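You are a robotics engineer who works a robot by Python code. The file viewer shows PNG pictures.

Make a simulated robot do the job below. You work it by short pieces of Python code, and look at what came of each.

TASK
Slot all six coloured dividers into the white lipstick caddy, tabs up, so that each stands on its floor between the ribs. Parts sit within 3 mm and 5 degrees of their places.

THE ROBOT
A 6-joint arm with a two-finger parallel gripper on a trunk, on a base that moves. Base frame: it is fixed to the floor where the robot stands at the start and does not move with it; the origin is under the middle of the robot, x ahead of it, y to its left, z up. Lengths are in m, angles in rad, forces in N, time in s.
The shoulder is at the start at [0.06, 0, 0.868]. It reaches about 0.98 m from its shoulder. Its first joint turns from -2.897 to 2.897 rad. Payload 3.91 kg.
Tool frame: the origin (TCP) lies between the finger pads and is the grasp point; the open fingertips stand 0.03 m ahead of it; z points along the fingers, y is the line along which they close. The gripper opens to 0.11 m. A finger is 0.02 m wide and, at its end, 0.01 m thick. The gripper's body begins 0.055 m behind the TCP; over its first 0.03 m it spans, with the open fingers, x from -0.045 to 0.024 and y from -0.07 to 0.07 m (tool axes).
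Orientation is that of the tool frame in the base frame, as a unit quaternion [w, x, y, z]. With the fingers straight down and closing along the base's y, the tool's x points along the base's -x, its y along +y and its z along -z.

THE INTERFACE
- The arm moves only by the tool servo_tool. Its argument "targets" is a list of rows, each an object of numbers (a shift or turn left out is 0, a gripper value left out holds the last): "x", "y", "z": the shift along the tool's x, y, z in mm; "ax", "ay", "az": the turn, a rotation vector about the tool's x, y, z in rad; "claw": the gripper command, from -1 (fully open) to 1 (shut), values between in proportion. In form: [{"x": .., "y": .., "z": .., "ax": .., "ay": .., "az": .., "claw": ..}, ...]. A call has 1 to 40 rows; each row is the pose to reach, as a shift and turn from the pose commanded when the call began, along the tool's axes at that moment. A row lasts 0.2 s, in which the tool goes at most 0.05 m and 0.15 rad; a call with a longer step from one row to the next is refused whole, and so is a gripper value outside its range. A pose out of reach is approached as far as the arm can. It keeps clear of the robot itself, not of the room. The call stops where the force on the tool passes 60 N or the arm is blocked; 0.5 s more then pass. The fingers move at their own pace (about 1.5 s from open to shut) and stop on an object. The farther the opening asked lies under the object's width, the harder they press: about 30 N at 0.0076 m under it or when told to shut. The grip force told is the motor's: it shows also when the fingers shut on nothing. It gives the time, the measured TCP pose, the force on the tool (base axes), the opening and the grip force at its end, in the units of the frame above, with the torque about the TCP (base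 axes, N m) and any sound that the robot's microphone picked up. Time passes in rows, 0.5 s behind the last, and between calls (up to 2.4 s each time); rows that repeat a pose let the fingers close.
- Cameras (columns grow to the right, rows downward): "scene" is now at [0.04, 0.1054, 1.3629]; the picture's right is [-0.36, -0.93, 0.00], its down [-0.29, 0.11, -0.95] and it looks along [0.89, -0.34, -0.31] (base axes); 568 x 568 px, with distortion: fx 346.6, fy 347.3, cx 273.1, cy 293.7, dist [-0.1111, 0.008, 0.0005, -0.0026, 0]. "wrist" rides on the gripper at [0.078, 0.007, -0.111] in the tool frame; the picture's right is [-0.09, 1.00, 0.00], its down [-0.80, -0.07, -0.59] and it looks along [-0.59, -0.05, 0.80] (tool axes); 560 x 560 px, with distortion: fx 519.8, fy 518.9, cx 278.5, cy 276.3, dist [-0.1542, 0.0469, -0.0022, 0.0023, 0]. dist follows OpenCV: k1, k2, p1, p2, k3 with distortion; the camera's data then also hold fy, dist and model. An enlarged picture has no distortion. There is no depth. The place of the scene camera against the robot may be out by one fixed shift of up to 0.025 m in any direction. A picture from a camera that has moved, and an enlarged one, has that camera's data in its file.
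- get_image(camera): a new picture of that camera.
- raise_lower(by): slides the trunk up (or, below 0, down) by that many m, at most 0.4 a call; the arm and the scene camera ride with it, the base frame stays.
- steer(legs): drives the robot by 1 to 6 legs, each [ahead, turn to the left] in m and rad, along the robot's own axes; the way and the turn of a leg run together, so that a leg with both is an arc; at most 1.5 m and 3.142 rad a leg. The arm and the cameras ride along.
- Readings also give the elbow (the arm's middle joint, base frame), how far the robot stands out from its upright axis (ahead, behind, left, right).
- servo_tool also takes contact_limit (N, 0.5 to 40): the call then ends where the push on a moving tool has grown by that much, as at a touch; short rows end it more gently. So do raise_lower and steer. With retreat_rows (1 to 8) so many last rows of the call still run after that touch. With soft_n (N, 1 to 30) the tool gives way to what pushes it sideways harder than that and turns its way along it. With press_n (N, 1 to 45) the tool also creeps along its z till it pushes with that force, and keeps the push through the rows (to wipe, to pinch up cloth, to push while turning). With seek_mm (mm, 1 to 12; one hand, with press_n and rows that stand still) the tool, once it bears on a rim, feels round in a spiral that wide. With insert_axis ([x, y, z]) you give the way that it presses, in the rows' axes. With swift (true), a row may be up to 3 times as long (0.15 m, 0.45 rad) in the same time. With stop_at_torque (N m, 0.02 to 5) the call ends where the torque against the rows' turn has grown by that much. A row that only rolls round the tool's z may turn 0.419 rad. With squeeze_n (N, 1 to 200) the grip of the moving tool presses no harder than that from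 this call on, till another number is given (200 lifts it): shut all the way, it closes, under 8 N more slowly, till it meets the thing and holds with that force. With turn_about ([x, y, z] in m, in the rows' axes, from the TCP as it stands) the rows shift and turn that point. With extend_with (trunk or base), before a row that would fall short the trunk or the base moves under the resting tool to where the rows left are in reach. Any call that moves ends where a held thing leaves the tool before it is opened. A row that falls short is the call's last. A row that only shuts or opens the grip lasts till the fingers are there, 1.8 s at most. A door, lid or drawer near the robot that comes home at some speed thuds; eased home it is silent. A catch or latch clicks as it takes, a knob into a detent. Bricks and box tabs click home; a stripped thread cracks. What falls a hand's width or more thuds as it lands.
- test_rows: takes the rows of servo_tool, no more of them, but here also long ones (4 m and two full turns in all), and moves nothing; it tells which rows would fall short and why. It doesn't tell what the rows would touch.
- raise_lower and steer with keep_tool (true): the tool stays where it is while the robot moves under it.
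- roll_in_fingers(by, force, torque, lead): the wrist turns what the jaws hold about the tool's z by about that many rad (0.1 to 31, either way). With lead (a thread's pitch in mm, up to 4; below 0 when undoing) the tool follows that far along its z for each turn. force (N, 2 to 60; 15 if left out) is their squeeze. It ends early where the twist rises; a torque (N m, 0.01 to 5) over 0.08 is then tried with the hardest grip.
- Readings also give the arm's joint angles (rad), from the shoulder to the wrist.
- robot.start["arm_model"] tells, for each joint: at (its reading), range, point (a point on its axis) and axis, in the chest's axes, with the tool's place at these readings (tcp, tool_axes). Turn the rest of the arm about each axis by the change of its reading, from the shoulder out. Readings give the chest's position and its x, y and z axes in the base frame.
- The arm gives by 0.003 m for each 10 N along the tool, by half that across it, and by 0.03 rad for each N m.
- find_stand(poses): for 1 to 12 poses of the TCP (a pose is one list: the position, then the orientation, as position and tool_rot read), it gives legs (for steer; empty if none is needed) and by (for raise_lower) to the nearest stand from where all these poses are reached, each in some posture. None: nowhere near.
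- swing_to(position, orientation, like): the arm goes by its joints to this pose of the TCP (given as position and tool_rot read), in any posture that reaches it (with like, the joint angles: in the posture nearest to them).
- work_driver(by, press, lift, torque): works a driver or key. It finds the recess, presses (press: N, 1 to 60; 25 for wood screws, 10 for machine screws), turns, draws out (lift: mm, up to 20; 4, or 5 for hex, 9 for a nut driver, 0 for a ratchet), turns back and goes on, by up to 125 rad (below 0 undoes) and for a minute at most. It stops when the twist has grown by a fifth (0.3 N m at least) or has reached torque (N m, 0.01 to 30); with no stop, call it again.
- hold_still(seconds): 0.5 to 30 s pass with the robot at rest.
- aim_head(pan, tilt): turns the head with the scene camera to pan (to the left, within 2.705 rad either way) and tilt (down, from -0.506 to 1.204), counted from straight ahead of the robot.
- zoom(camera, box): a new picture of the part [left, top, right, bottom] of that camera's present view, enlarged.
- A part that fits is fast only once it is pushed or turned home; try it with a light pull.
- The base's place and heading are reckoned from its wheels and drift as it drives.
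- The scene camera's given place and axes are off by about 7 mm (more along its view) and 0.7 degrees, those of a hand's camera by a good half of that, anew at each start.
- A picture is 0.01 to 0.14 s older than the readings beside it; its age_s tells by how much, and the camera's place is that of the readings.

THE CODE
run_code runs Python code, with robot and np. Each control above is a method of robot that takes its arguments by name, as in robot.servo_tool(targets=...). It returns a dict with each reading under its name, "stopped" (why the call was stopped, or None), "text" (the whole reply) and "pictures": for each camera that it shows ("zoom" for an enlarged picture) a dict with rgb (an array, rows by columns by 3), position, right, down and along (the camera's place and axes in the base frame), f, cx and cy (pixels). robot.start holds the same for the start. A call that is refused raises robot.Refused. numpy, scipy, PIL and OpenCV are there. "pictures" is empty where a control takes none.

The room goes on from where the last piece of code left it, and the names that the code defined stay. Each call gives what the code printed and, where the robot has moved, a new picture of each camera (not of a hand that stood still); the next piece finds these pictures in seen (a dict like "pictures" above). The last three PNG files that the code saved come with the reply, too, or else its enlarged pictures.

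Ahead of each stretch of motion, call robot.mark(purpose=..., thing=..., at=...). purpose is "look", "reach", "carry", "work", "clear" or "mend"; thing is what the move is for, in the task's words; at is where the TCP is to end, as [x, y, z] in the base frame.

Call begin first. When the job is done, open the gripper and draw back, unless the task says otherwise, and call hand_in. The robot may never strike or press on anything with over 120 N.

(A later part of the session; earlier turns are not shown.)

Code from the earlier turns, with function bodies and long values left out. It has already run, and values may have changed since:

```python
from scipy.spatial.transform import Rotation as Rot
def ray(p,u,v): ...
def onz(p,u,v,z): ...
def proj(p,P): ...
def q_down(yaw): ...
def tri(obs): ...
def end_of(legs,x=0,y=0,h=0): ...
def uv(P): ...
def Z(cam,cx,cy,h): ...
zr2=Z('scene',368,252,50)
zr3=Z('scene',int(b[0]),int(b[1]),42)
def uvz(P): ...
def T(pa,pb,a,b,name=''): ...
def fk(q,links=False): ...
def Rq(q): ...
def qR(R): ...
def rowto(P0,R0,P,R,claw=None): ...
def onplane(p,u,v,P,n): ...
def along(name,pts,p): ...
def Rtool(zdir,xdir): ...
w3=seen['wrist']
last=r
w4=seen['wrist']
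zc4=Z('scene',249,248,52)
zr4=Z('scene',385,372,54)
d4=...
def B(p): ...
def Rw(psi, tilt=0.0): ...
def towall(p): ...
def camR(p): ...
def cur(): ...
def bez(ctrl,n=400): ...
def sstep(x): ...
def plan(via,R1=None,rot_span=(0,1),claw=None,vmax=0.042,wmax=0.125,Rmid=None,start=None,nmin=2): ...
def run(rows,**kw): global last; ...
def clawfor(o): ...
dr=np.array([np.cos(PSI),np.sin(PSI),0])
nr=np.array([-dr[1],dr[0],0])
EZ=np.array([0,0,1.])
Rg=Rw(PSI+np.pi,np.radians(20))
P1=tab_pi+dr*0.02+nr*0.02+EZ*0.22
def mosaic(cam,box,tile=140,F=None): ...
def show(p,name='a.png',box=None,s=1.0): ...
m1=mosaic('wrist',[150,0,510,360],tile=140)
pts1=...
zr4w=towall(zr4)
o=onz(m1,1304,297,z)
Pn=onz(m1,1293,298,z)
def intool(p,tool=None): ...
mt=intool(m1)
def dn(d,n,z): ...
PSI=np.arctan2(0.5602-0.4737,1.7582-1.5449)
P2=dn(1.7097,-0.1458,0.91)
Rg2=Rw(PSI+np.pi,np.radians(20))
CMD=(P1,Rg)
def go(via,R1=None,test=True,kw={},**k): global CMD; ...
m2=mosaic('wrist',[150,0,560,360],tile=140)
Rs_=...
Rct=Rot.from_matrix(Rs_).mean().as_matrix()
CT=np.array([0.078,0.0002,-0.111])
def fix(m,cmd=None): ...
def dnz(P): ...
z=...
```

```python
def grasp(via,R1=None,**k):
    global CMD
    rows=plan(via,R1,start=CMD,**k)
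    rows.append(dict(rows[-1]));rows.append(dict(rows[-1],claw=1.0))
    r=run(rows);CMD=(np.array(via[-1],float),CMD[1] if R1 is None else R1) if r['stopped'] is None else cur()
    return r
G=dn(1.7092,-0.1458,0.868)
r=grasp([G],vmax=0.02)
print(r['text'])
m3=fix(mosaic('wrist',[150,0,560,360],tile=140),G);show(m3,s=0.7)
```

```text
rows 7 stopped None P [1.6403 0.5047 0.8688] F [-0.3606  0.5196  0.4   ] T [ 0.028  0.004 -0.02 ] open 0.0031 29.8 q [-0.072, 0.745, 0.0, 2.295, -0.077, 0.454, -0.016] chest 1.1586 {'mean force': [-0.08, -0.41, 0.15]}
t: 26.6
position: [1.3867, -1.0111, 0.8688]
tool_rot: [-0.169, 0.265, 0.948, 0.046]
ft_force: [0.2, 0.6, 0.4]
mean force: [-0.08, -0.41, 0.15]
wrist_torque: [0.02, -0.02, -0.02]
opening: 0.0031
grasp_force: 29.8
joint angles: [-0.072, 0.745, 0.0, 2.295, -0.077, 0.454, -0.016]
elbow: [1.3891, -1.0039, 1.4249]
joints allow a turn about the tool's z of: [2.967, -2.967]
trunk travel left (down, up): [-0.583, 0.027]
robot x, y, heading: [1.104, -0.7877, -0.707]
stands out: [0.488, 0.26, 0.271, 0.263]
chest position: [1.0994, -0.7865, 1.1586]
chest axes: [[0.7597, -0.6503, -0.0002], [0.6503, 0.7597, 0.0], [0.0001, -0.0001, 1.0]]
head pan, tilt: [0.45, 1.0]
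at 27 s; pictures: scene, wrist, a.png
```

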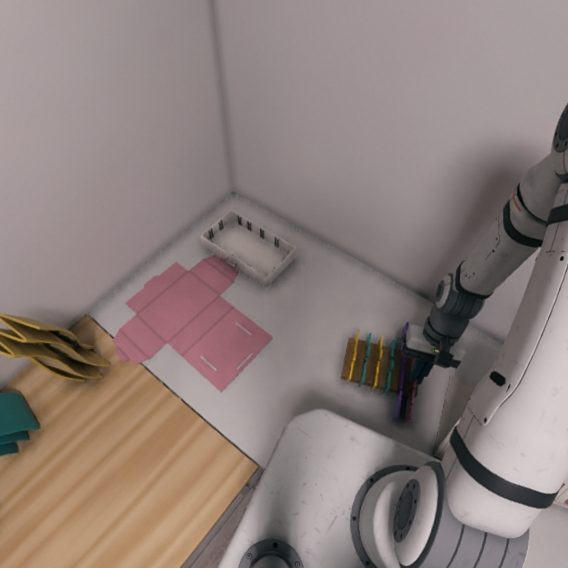

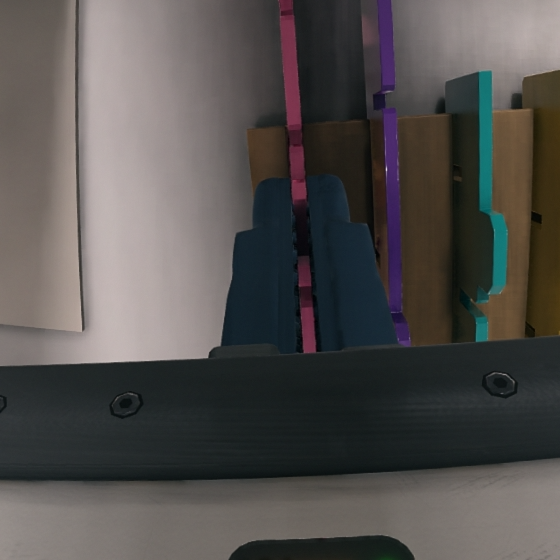

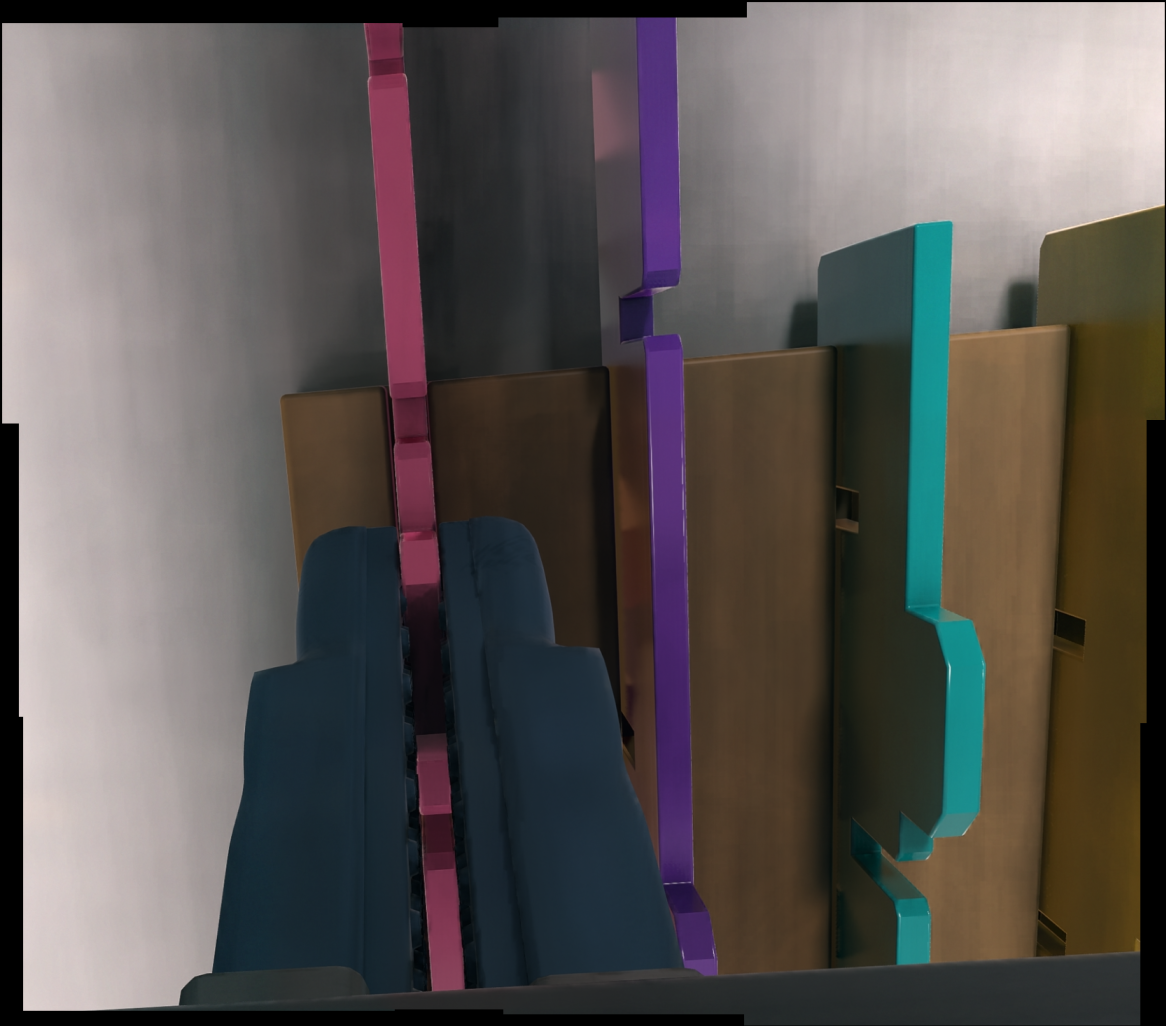

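```python
robot.mark(purpose='carry',thing='pink divider',at=list(B([1.675,1.06,0.865])))
Gpink=(G.copy(),Rg2.copy())
Rc=Rw(np.pi/2+0.008,np.radians(20))
P4=np.array([1.64,1.06,1.05])
r=go([G+[0,0,0.08],G+[0,0,0.17],[1.62,0.80,1.08],P4],Rc,rot_span=(0.25,1.0))
m4=fix(mosaic('wrist',[150,0,560,360],tile=140),P4);show(m4)
```

```text
rows 24 stopped stopped in row 5: the held thing left the tool; the commanded pose is now the measured one P [1.6401 0.5118 1.0051] F [-0.1809  0.7598 -0.2   ] T [ 0.022 -0.004 -0.03 ] open 0.0001 21.3 q [-0.096, 0.379, 0.0, 2.32, -0.037, 0.794, -0.037] chest 1.157 {}
at 28 s; pictures: scene, wrist, a.png
```

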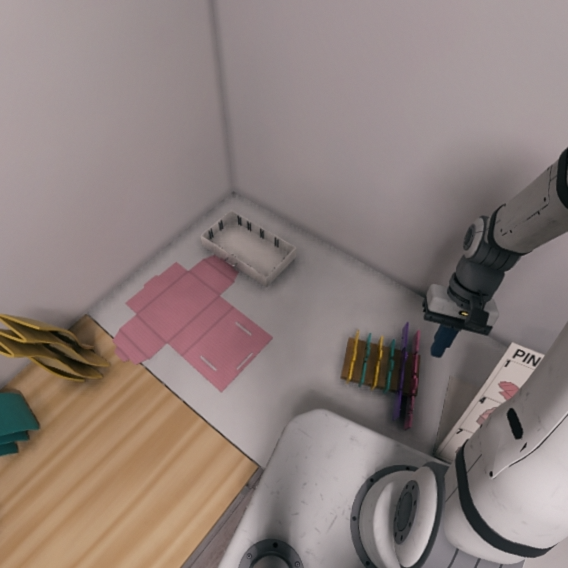

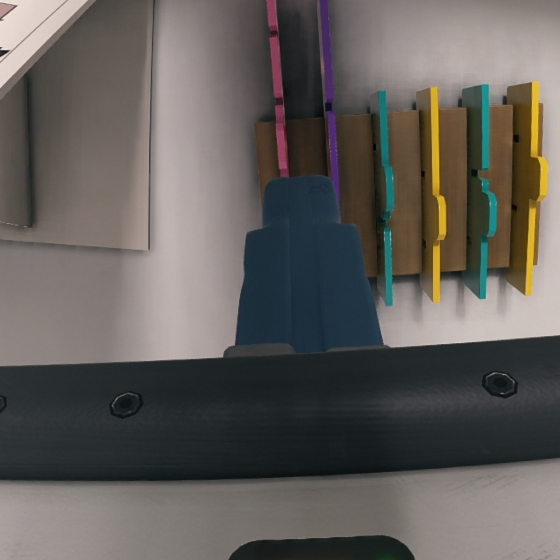

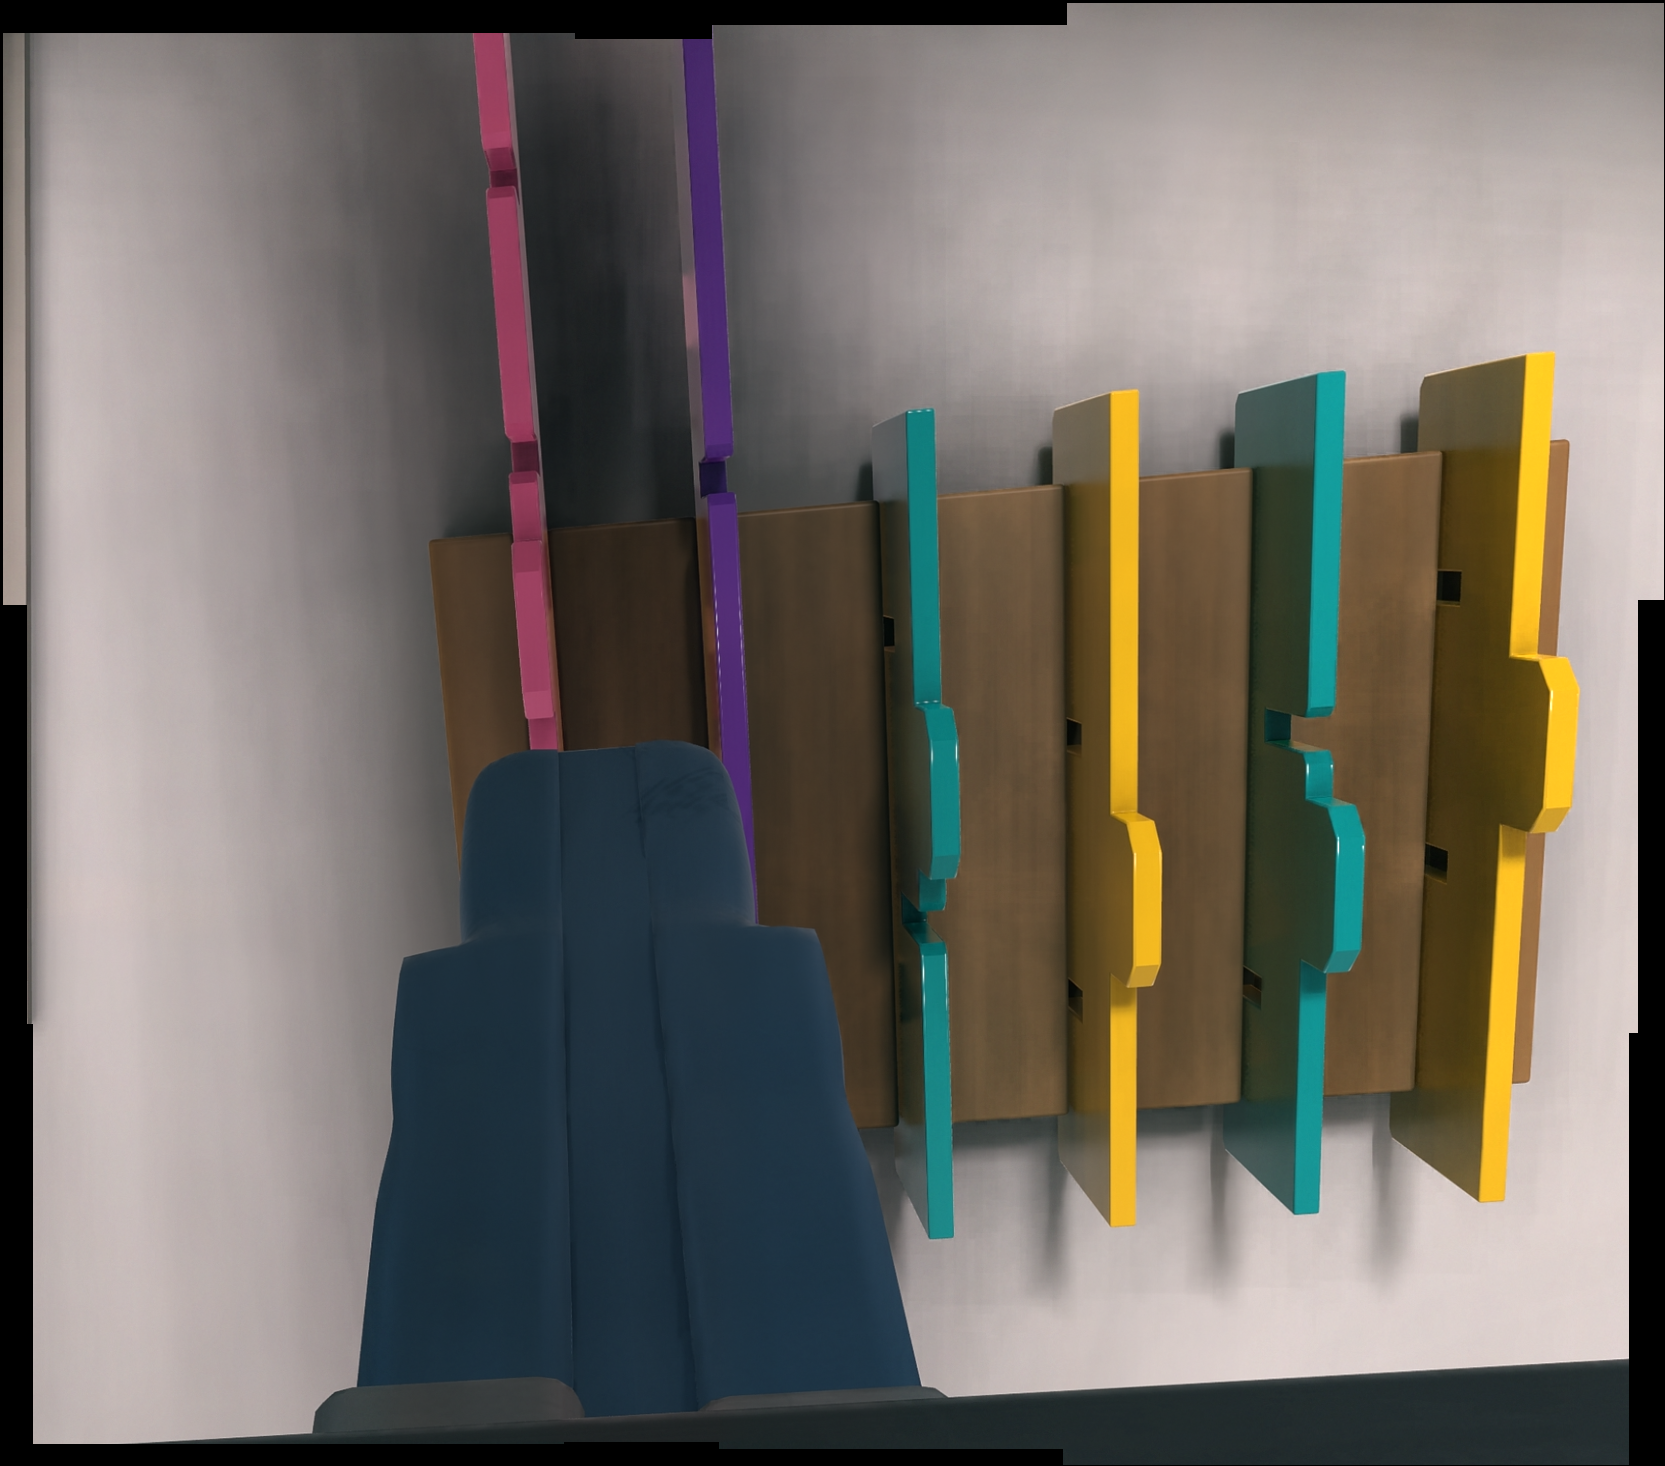

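```python
print(last['text'])
m4.pop('P');fix(m4)
for nm,m,pp in [('m1',m1,[(414,458),(1345,372),(1331,909),(961,329),(507,678)]),('m2',m2,[(437,563),None,None,(1466,340),(612,979)]),('m3',m3,[(281/.7,395/.7),None,None,None,(432/.7,762/.7)]),('m4',m4,[(430,541),(1569,440),(1530,1082),(1111,392),(539,717)])]:
    print(nm,[None if p is None else dnz(onz(m,*p,z))[:2] for p,z in zip(pp,(0.819,0.819,0.819,0.845,0.854))])
for nm,obs in [('t2n',[(m1,(796,345)),(m2,(1157,369)),(m3,(916/.7,224/.7)),(m4,(907,410))]),('t2tab',[(m1,(808,584)),(m2,(1155,806)),(m3,(907/.7,607/.7)),(m4,(915,703))])]:
    P=tri(obs);print(nm,dnz(P),[(proj(m,P)[0]-p).round(1) for m,p in obs])
zr5=Z('scene',385,372,54)
show(np.hstack([zr4['rgb'],zr5['rgb']]),'a.png',s=1.3)
zh=Z('scene',445,335,30);show(zh,'b.png')
```

```text
t: 28.0
position: [1.3923, -1.0067, 1.0051]
tool_rot: [-0.169, 0.265, 0.948, 0.046]
ft_force: [0.5, 0.6, -0.2]
wrist_torque: [0.01, -0.02, -0.03]
opening: 0.0001
grasp_force: 21.3
joint angles: [-0.096, 0.379, 0.0, 2.32, -0.037, 0.794, -0.037]
elbow: [1.2964, -0.9295, 1.5171]
joints allow a turn about the tool's z of: [2.967, -2.967]
trunk travel left (down, up): [-0.583, 0.027]
robot x, y, heading: [1.1041, -0.7877, -0.707]
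stands out: [0.489, 0.26, 0.271, 0.263]
chest position: [1.099, -0.7871, 1.157]
chest axes: [[0.7597, -0.6503, -0.0006], [0.6503, 0.7597, 0.0001], [0.0004, -0.0005, 1.0]]
head pan, tilt: [0.45, 1.0]
stopped in row 5: the held thing left the tool; the commanded pose is now the measured one
m1 [array([ 1.6745, -0.1614]), array([1.6739, 0.0111]), array([1.774 , 0.0115]), array([ 1.6627, -0.0633]), array([ 1.7142, -0.1457])]
m2 [array([ 1.6739, -0.1623]), None, None, array([ 1.662, -0.064]), array([ 1.714 , -0.1462])]
m3 [array([ 1.6741, -0.1613]), None, None, None, array([ 1.7141, -0.1452])]
m4 [array([ 1.6744, -0.1617]), array([1.6738, 0.0114]), array([1.7744, 0.0118]), array([ 1.6626, -0.0635]), array([ 1.6998, -0.1458])]
t2n [ 1.6625 -0.0916  0.845 ] [array([-0.5, -1.9]), array([3.7, 3.7]), array([-4.2,  1.4]), array([-0. , -0.4])]
t2tab [ 1.7027 -0.0913  0.8443] [array([-0.7, -0.2]), array([3.6, 0.2]), array([-5.3,  2.3]), array([ 1. , -0.7])]
at 28 s; pictures: a.png, b.png
```

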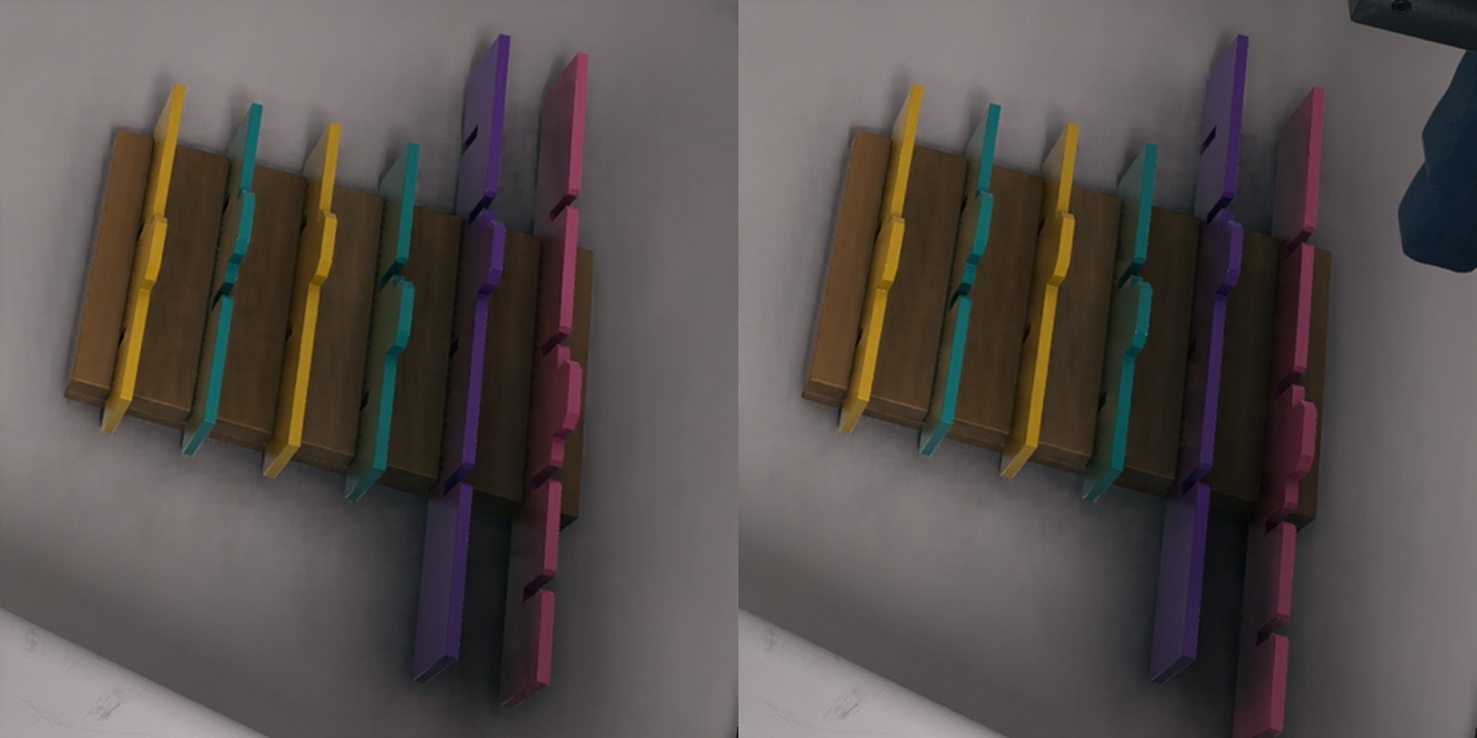

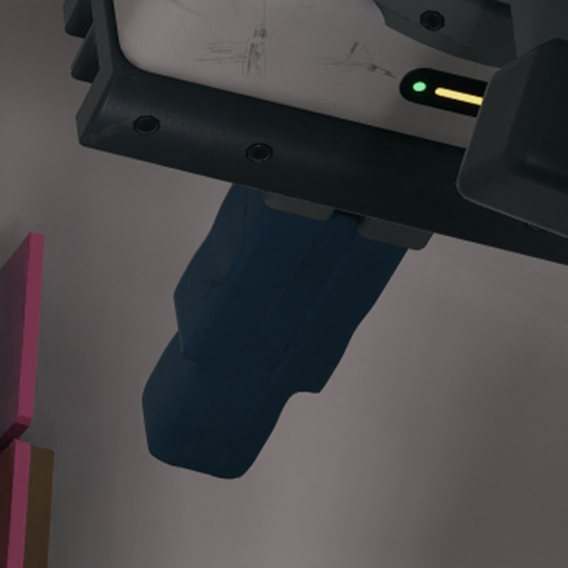

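```python
tabd=1.6998-0.0118
G=dn(tabd+0.0045,-0.1458,0.856)
robot.mark(purpose='mend',thing='pink divider',at=list(B(G)))
r=grasp([G+[0,0,0.09],G+[0,0,0.05],G],Rg2,rot_span=(0,0.5),vmax=0.02,claw=clawfor(0.018))
m5=fix(mosaic('wrist',[150,0,560,360],tile=140),G);show(m5,s=0.7)
print(G,m5['P'])
zh=Z('scene',410,375,40);show(zh,'b.png')
```

```text
rows 12 stopped None P [1.6242 0.4986 0.8548] F [-0.3399 -0.1204  0.1   ] T [ 0.002 -0.014 -0.01 ] open 0.0033 29.7 q [-0.072, 0.777, 0.0, 2.337, -0.087, 0.375, -0.007] chest 1.1571 {'mean force': [0.02, -0.1, 0.51]}
[1.6243 0.4976 0.856 ] [1.6238 0.4983 0.8553]
at 32 s; pictures: scene, wrist, a.png, b.png
```

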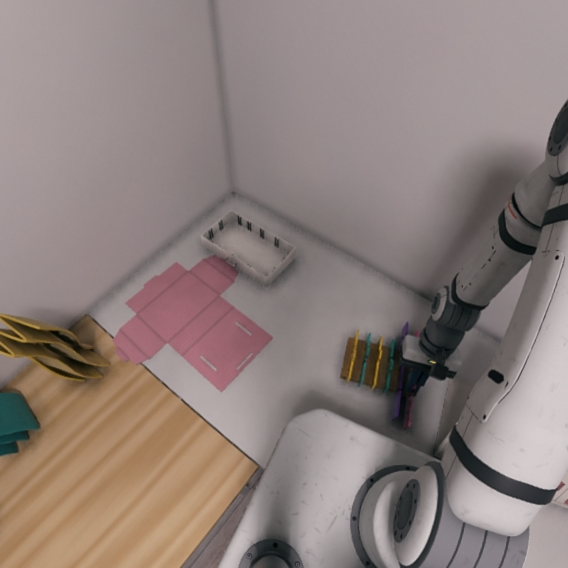

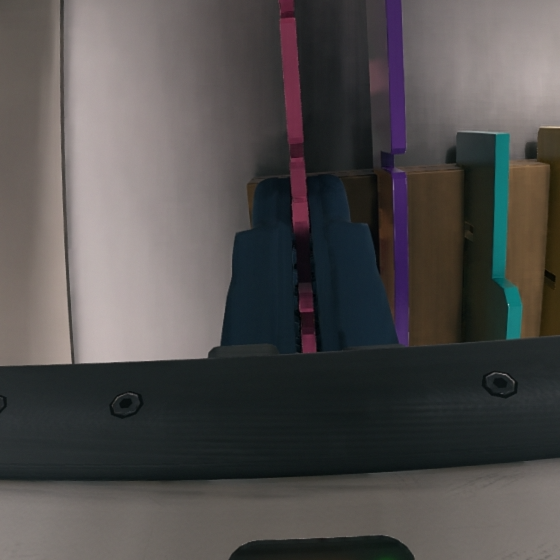

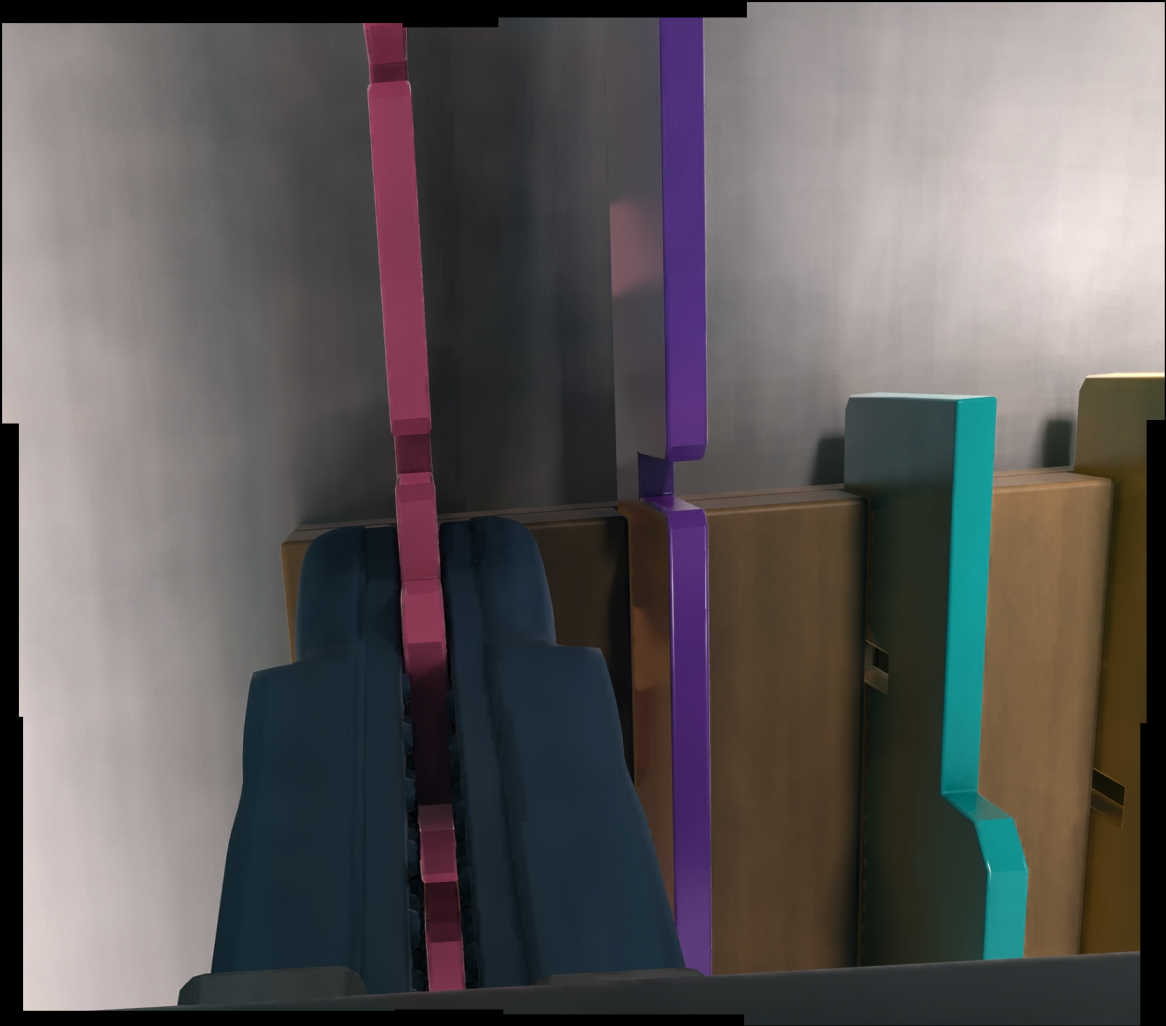

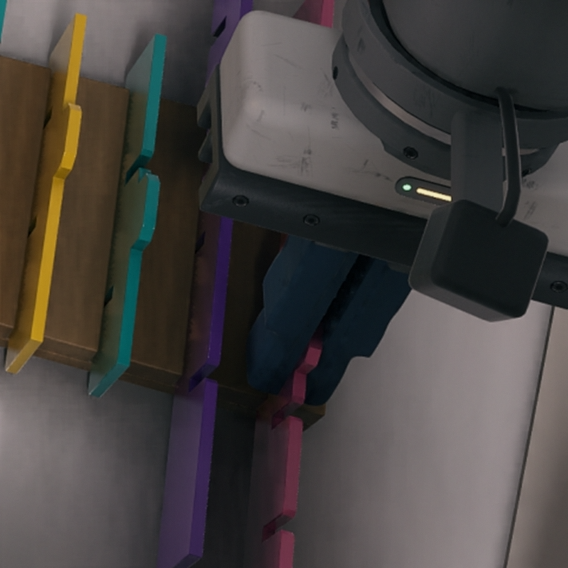

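```python
Gpink=(m5['P'].copy(),m5['R'].copy())
robot.mark(purpose='carry',thing='pink divider',at=list(B([1.675,1.06,0.853])))
r=go([G+[0,0,0.02]],vmax=0.005,kw=dict(contact_limit=6))
m6=fix(mosaic('wrist',[150,0,560,360],tile=140),CMD[0])
show(np.hstack([m5['rgb'][:,450:800],m6['rgb'][:,450:1500]]),s=0.7)
zh=Z('scene',410,378,56);show(zh,'b.png')
```

```text
rows 7 stopped None P [1.6244 0.4982 0.8761] F [ 0.4407 -0.5795 -0.5   ] T [ 0.024 -0.018 -0.01 ] open 0.0033 30.3 q [-0.068, 0.716, 0.0, 2.349, -0.077, 0.424, -0.019] chest 1.1571 {}
at 34 s; pictures: scene, wrist, a.png, b.png
```

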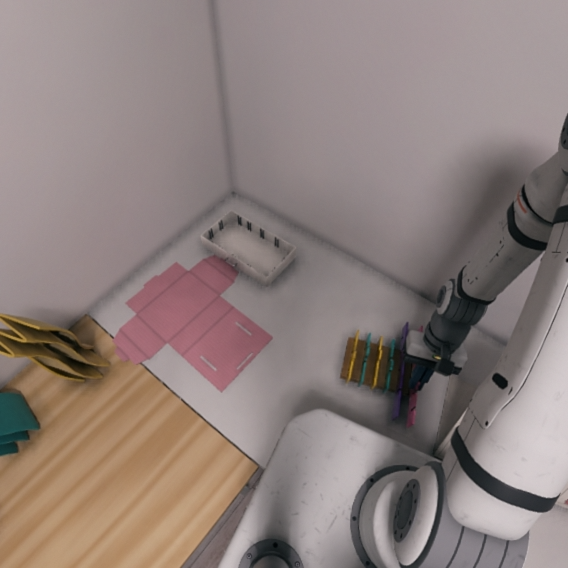

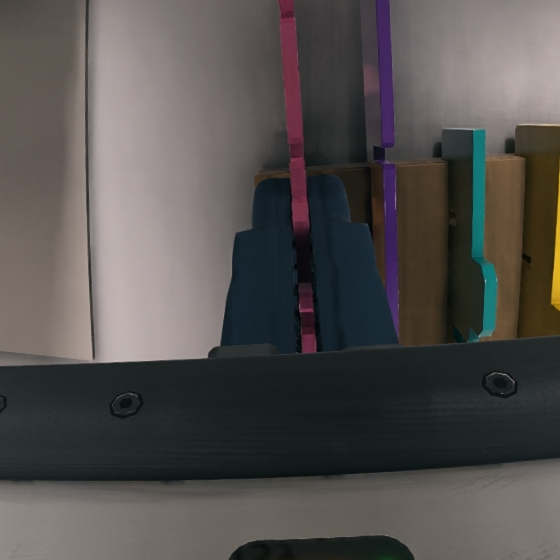

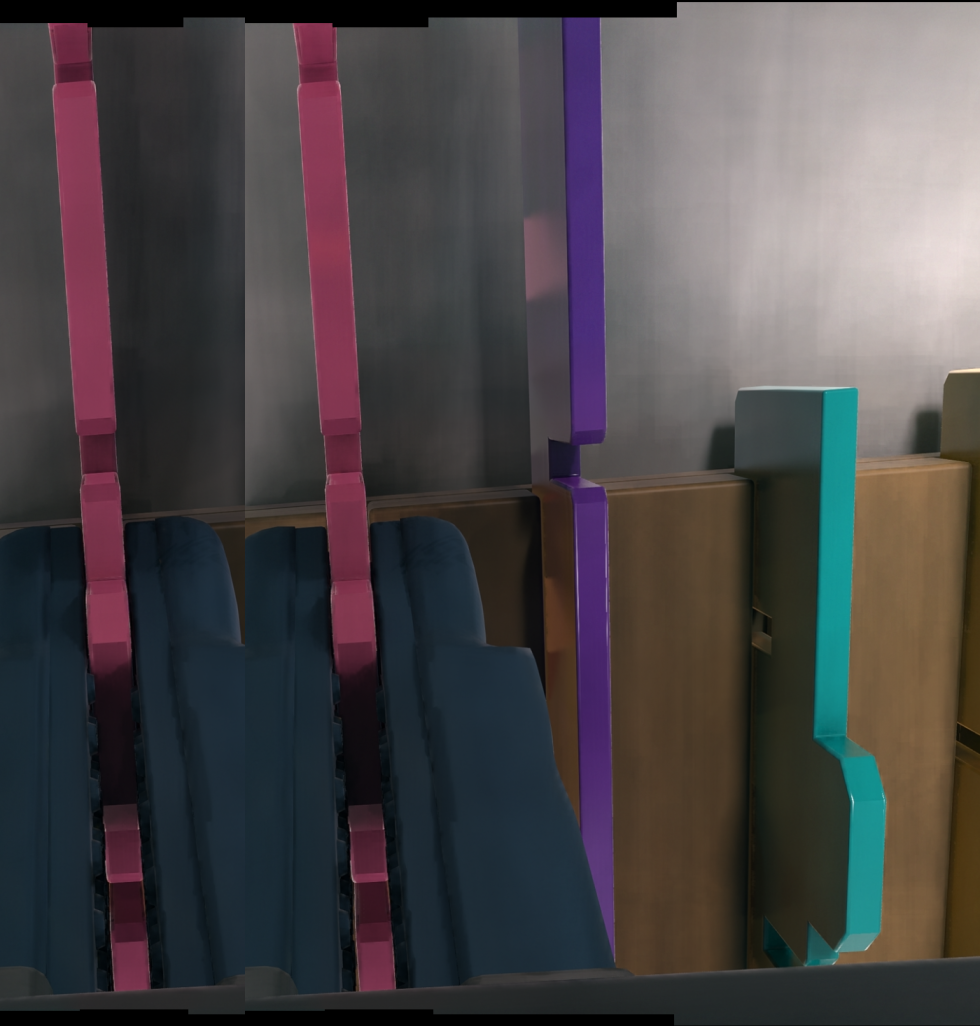

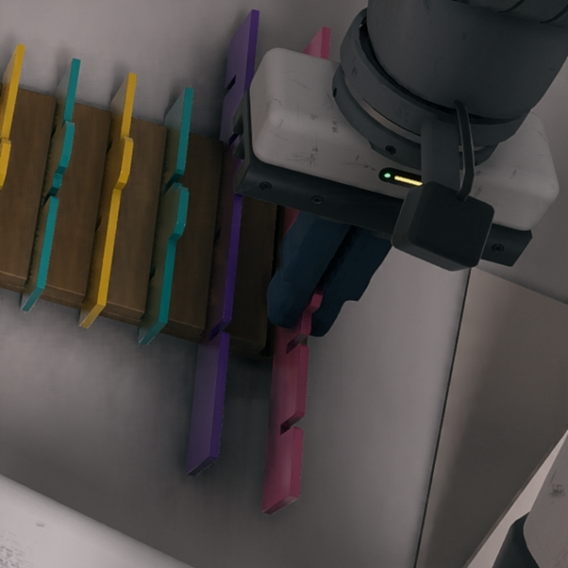

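```python
P7=np.array([1.645,1.065,1.02])
r=go([G+[0,0,0.07],G+[0,0,0.13],[1.62,0.80,1.02],P7],Rc,rot_span=(0.2,1.0),vmax=0.03,wmax=0.11)
m7=fix(mosaic('wrist',[0,0,400,360],tile=140),P7);show(m7)
```

```text
rows 28 stopped None P [1.6436 1.0659 1.0203] F [ 0.1204 -0.3399  0.1   ] T [0.03 0.04 0.  ] open 0.0033 29.4 q [-0.871, 0.838, 0.0, 1.353, 0.267, 0.656, 2.463] chest 1.1571 {}
at 40 s; pictures: scene, wrist, a.png
```

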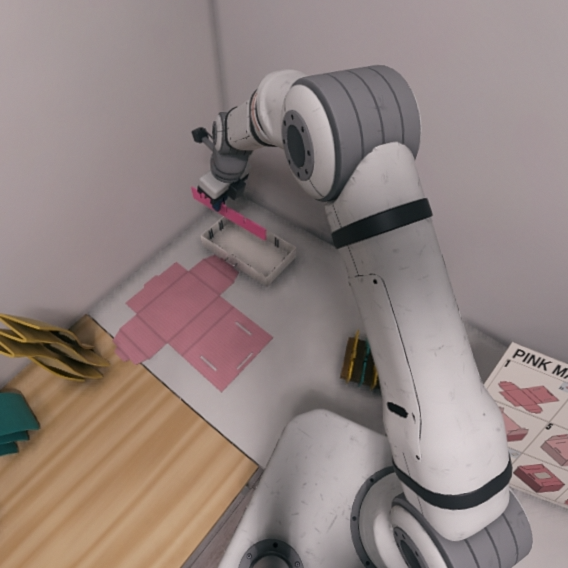

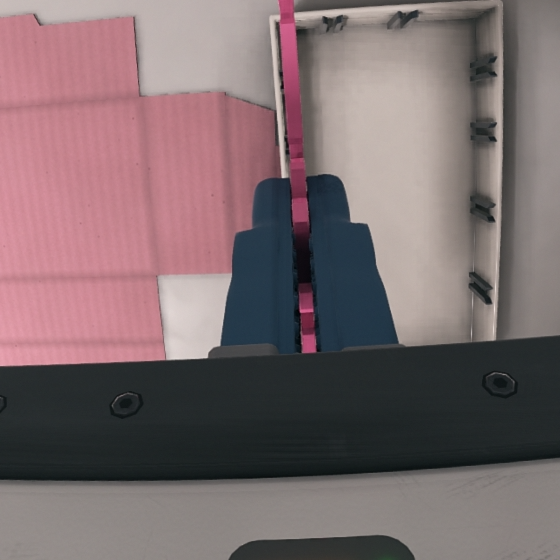

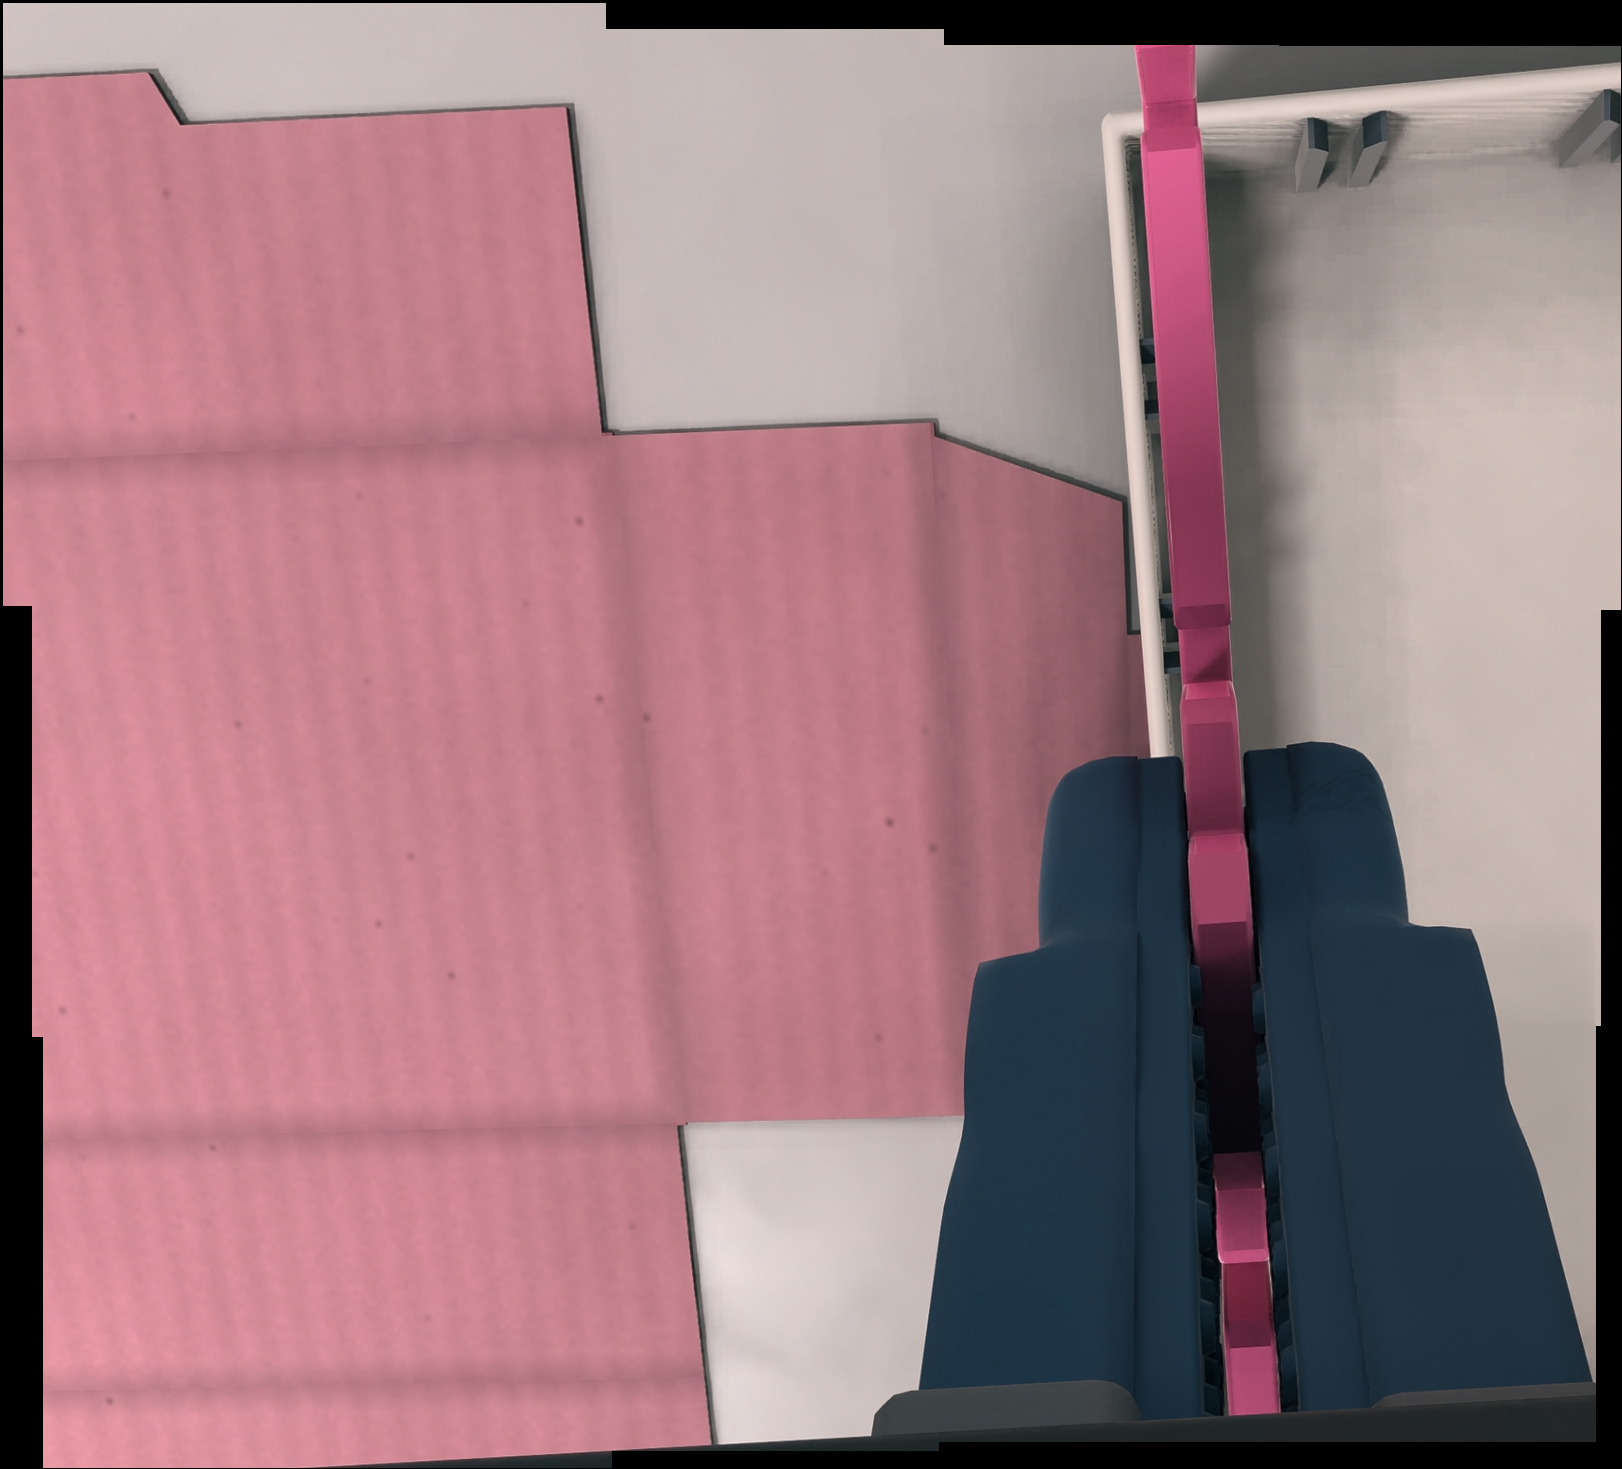

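```python
m7=fix(mosaic('wrist',[150,0,560,360],tile=140),P7);show(m7)
zh=Z('scene',243,232,56);show(zh,'b.png',s=1.5)
```

```text
at 40 s; pictures: a.png, b.png
```

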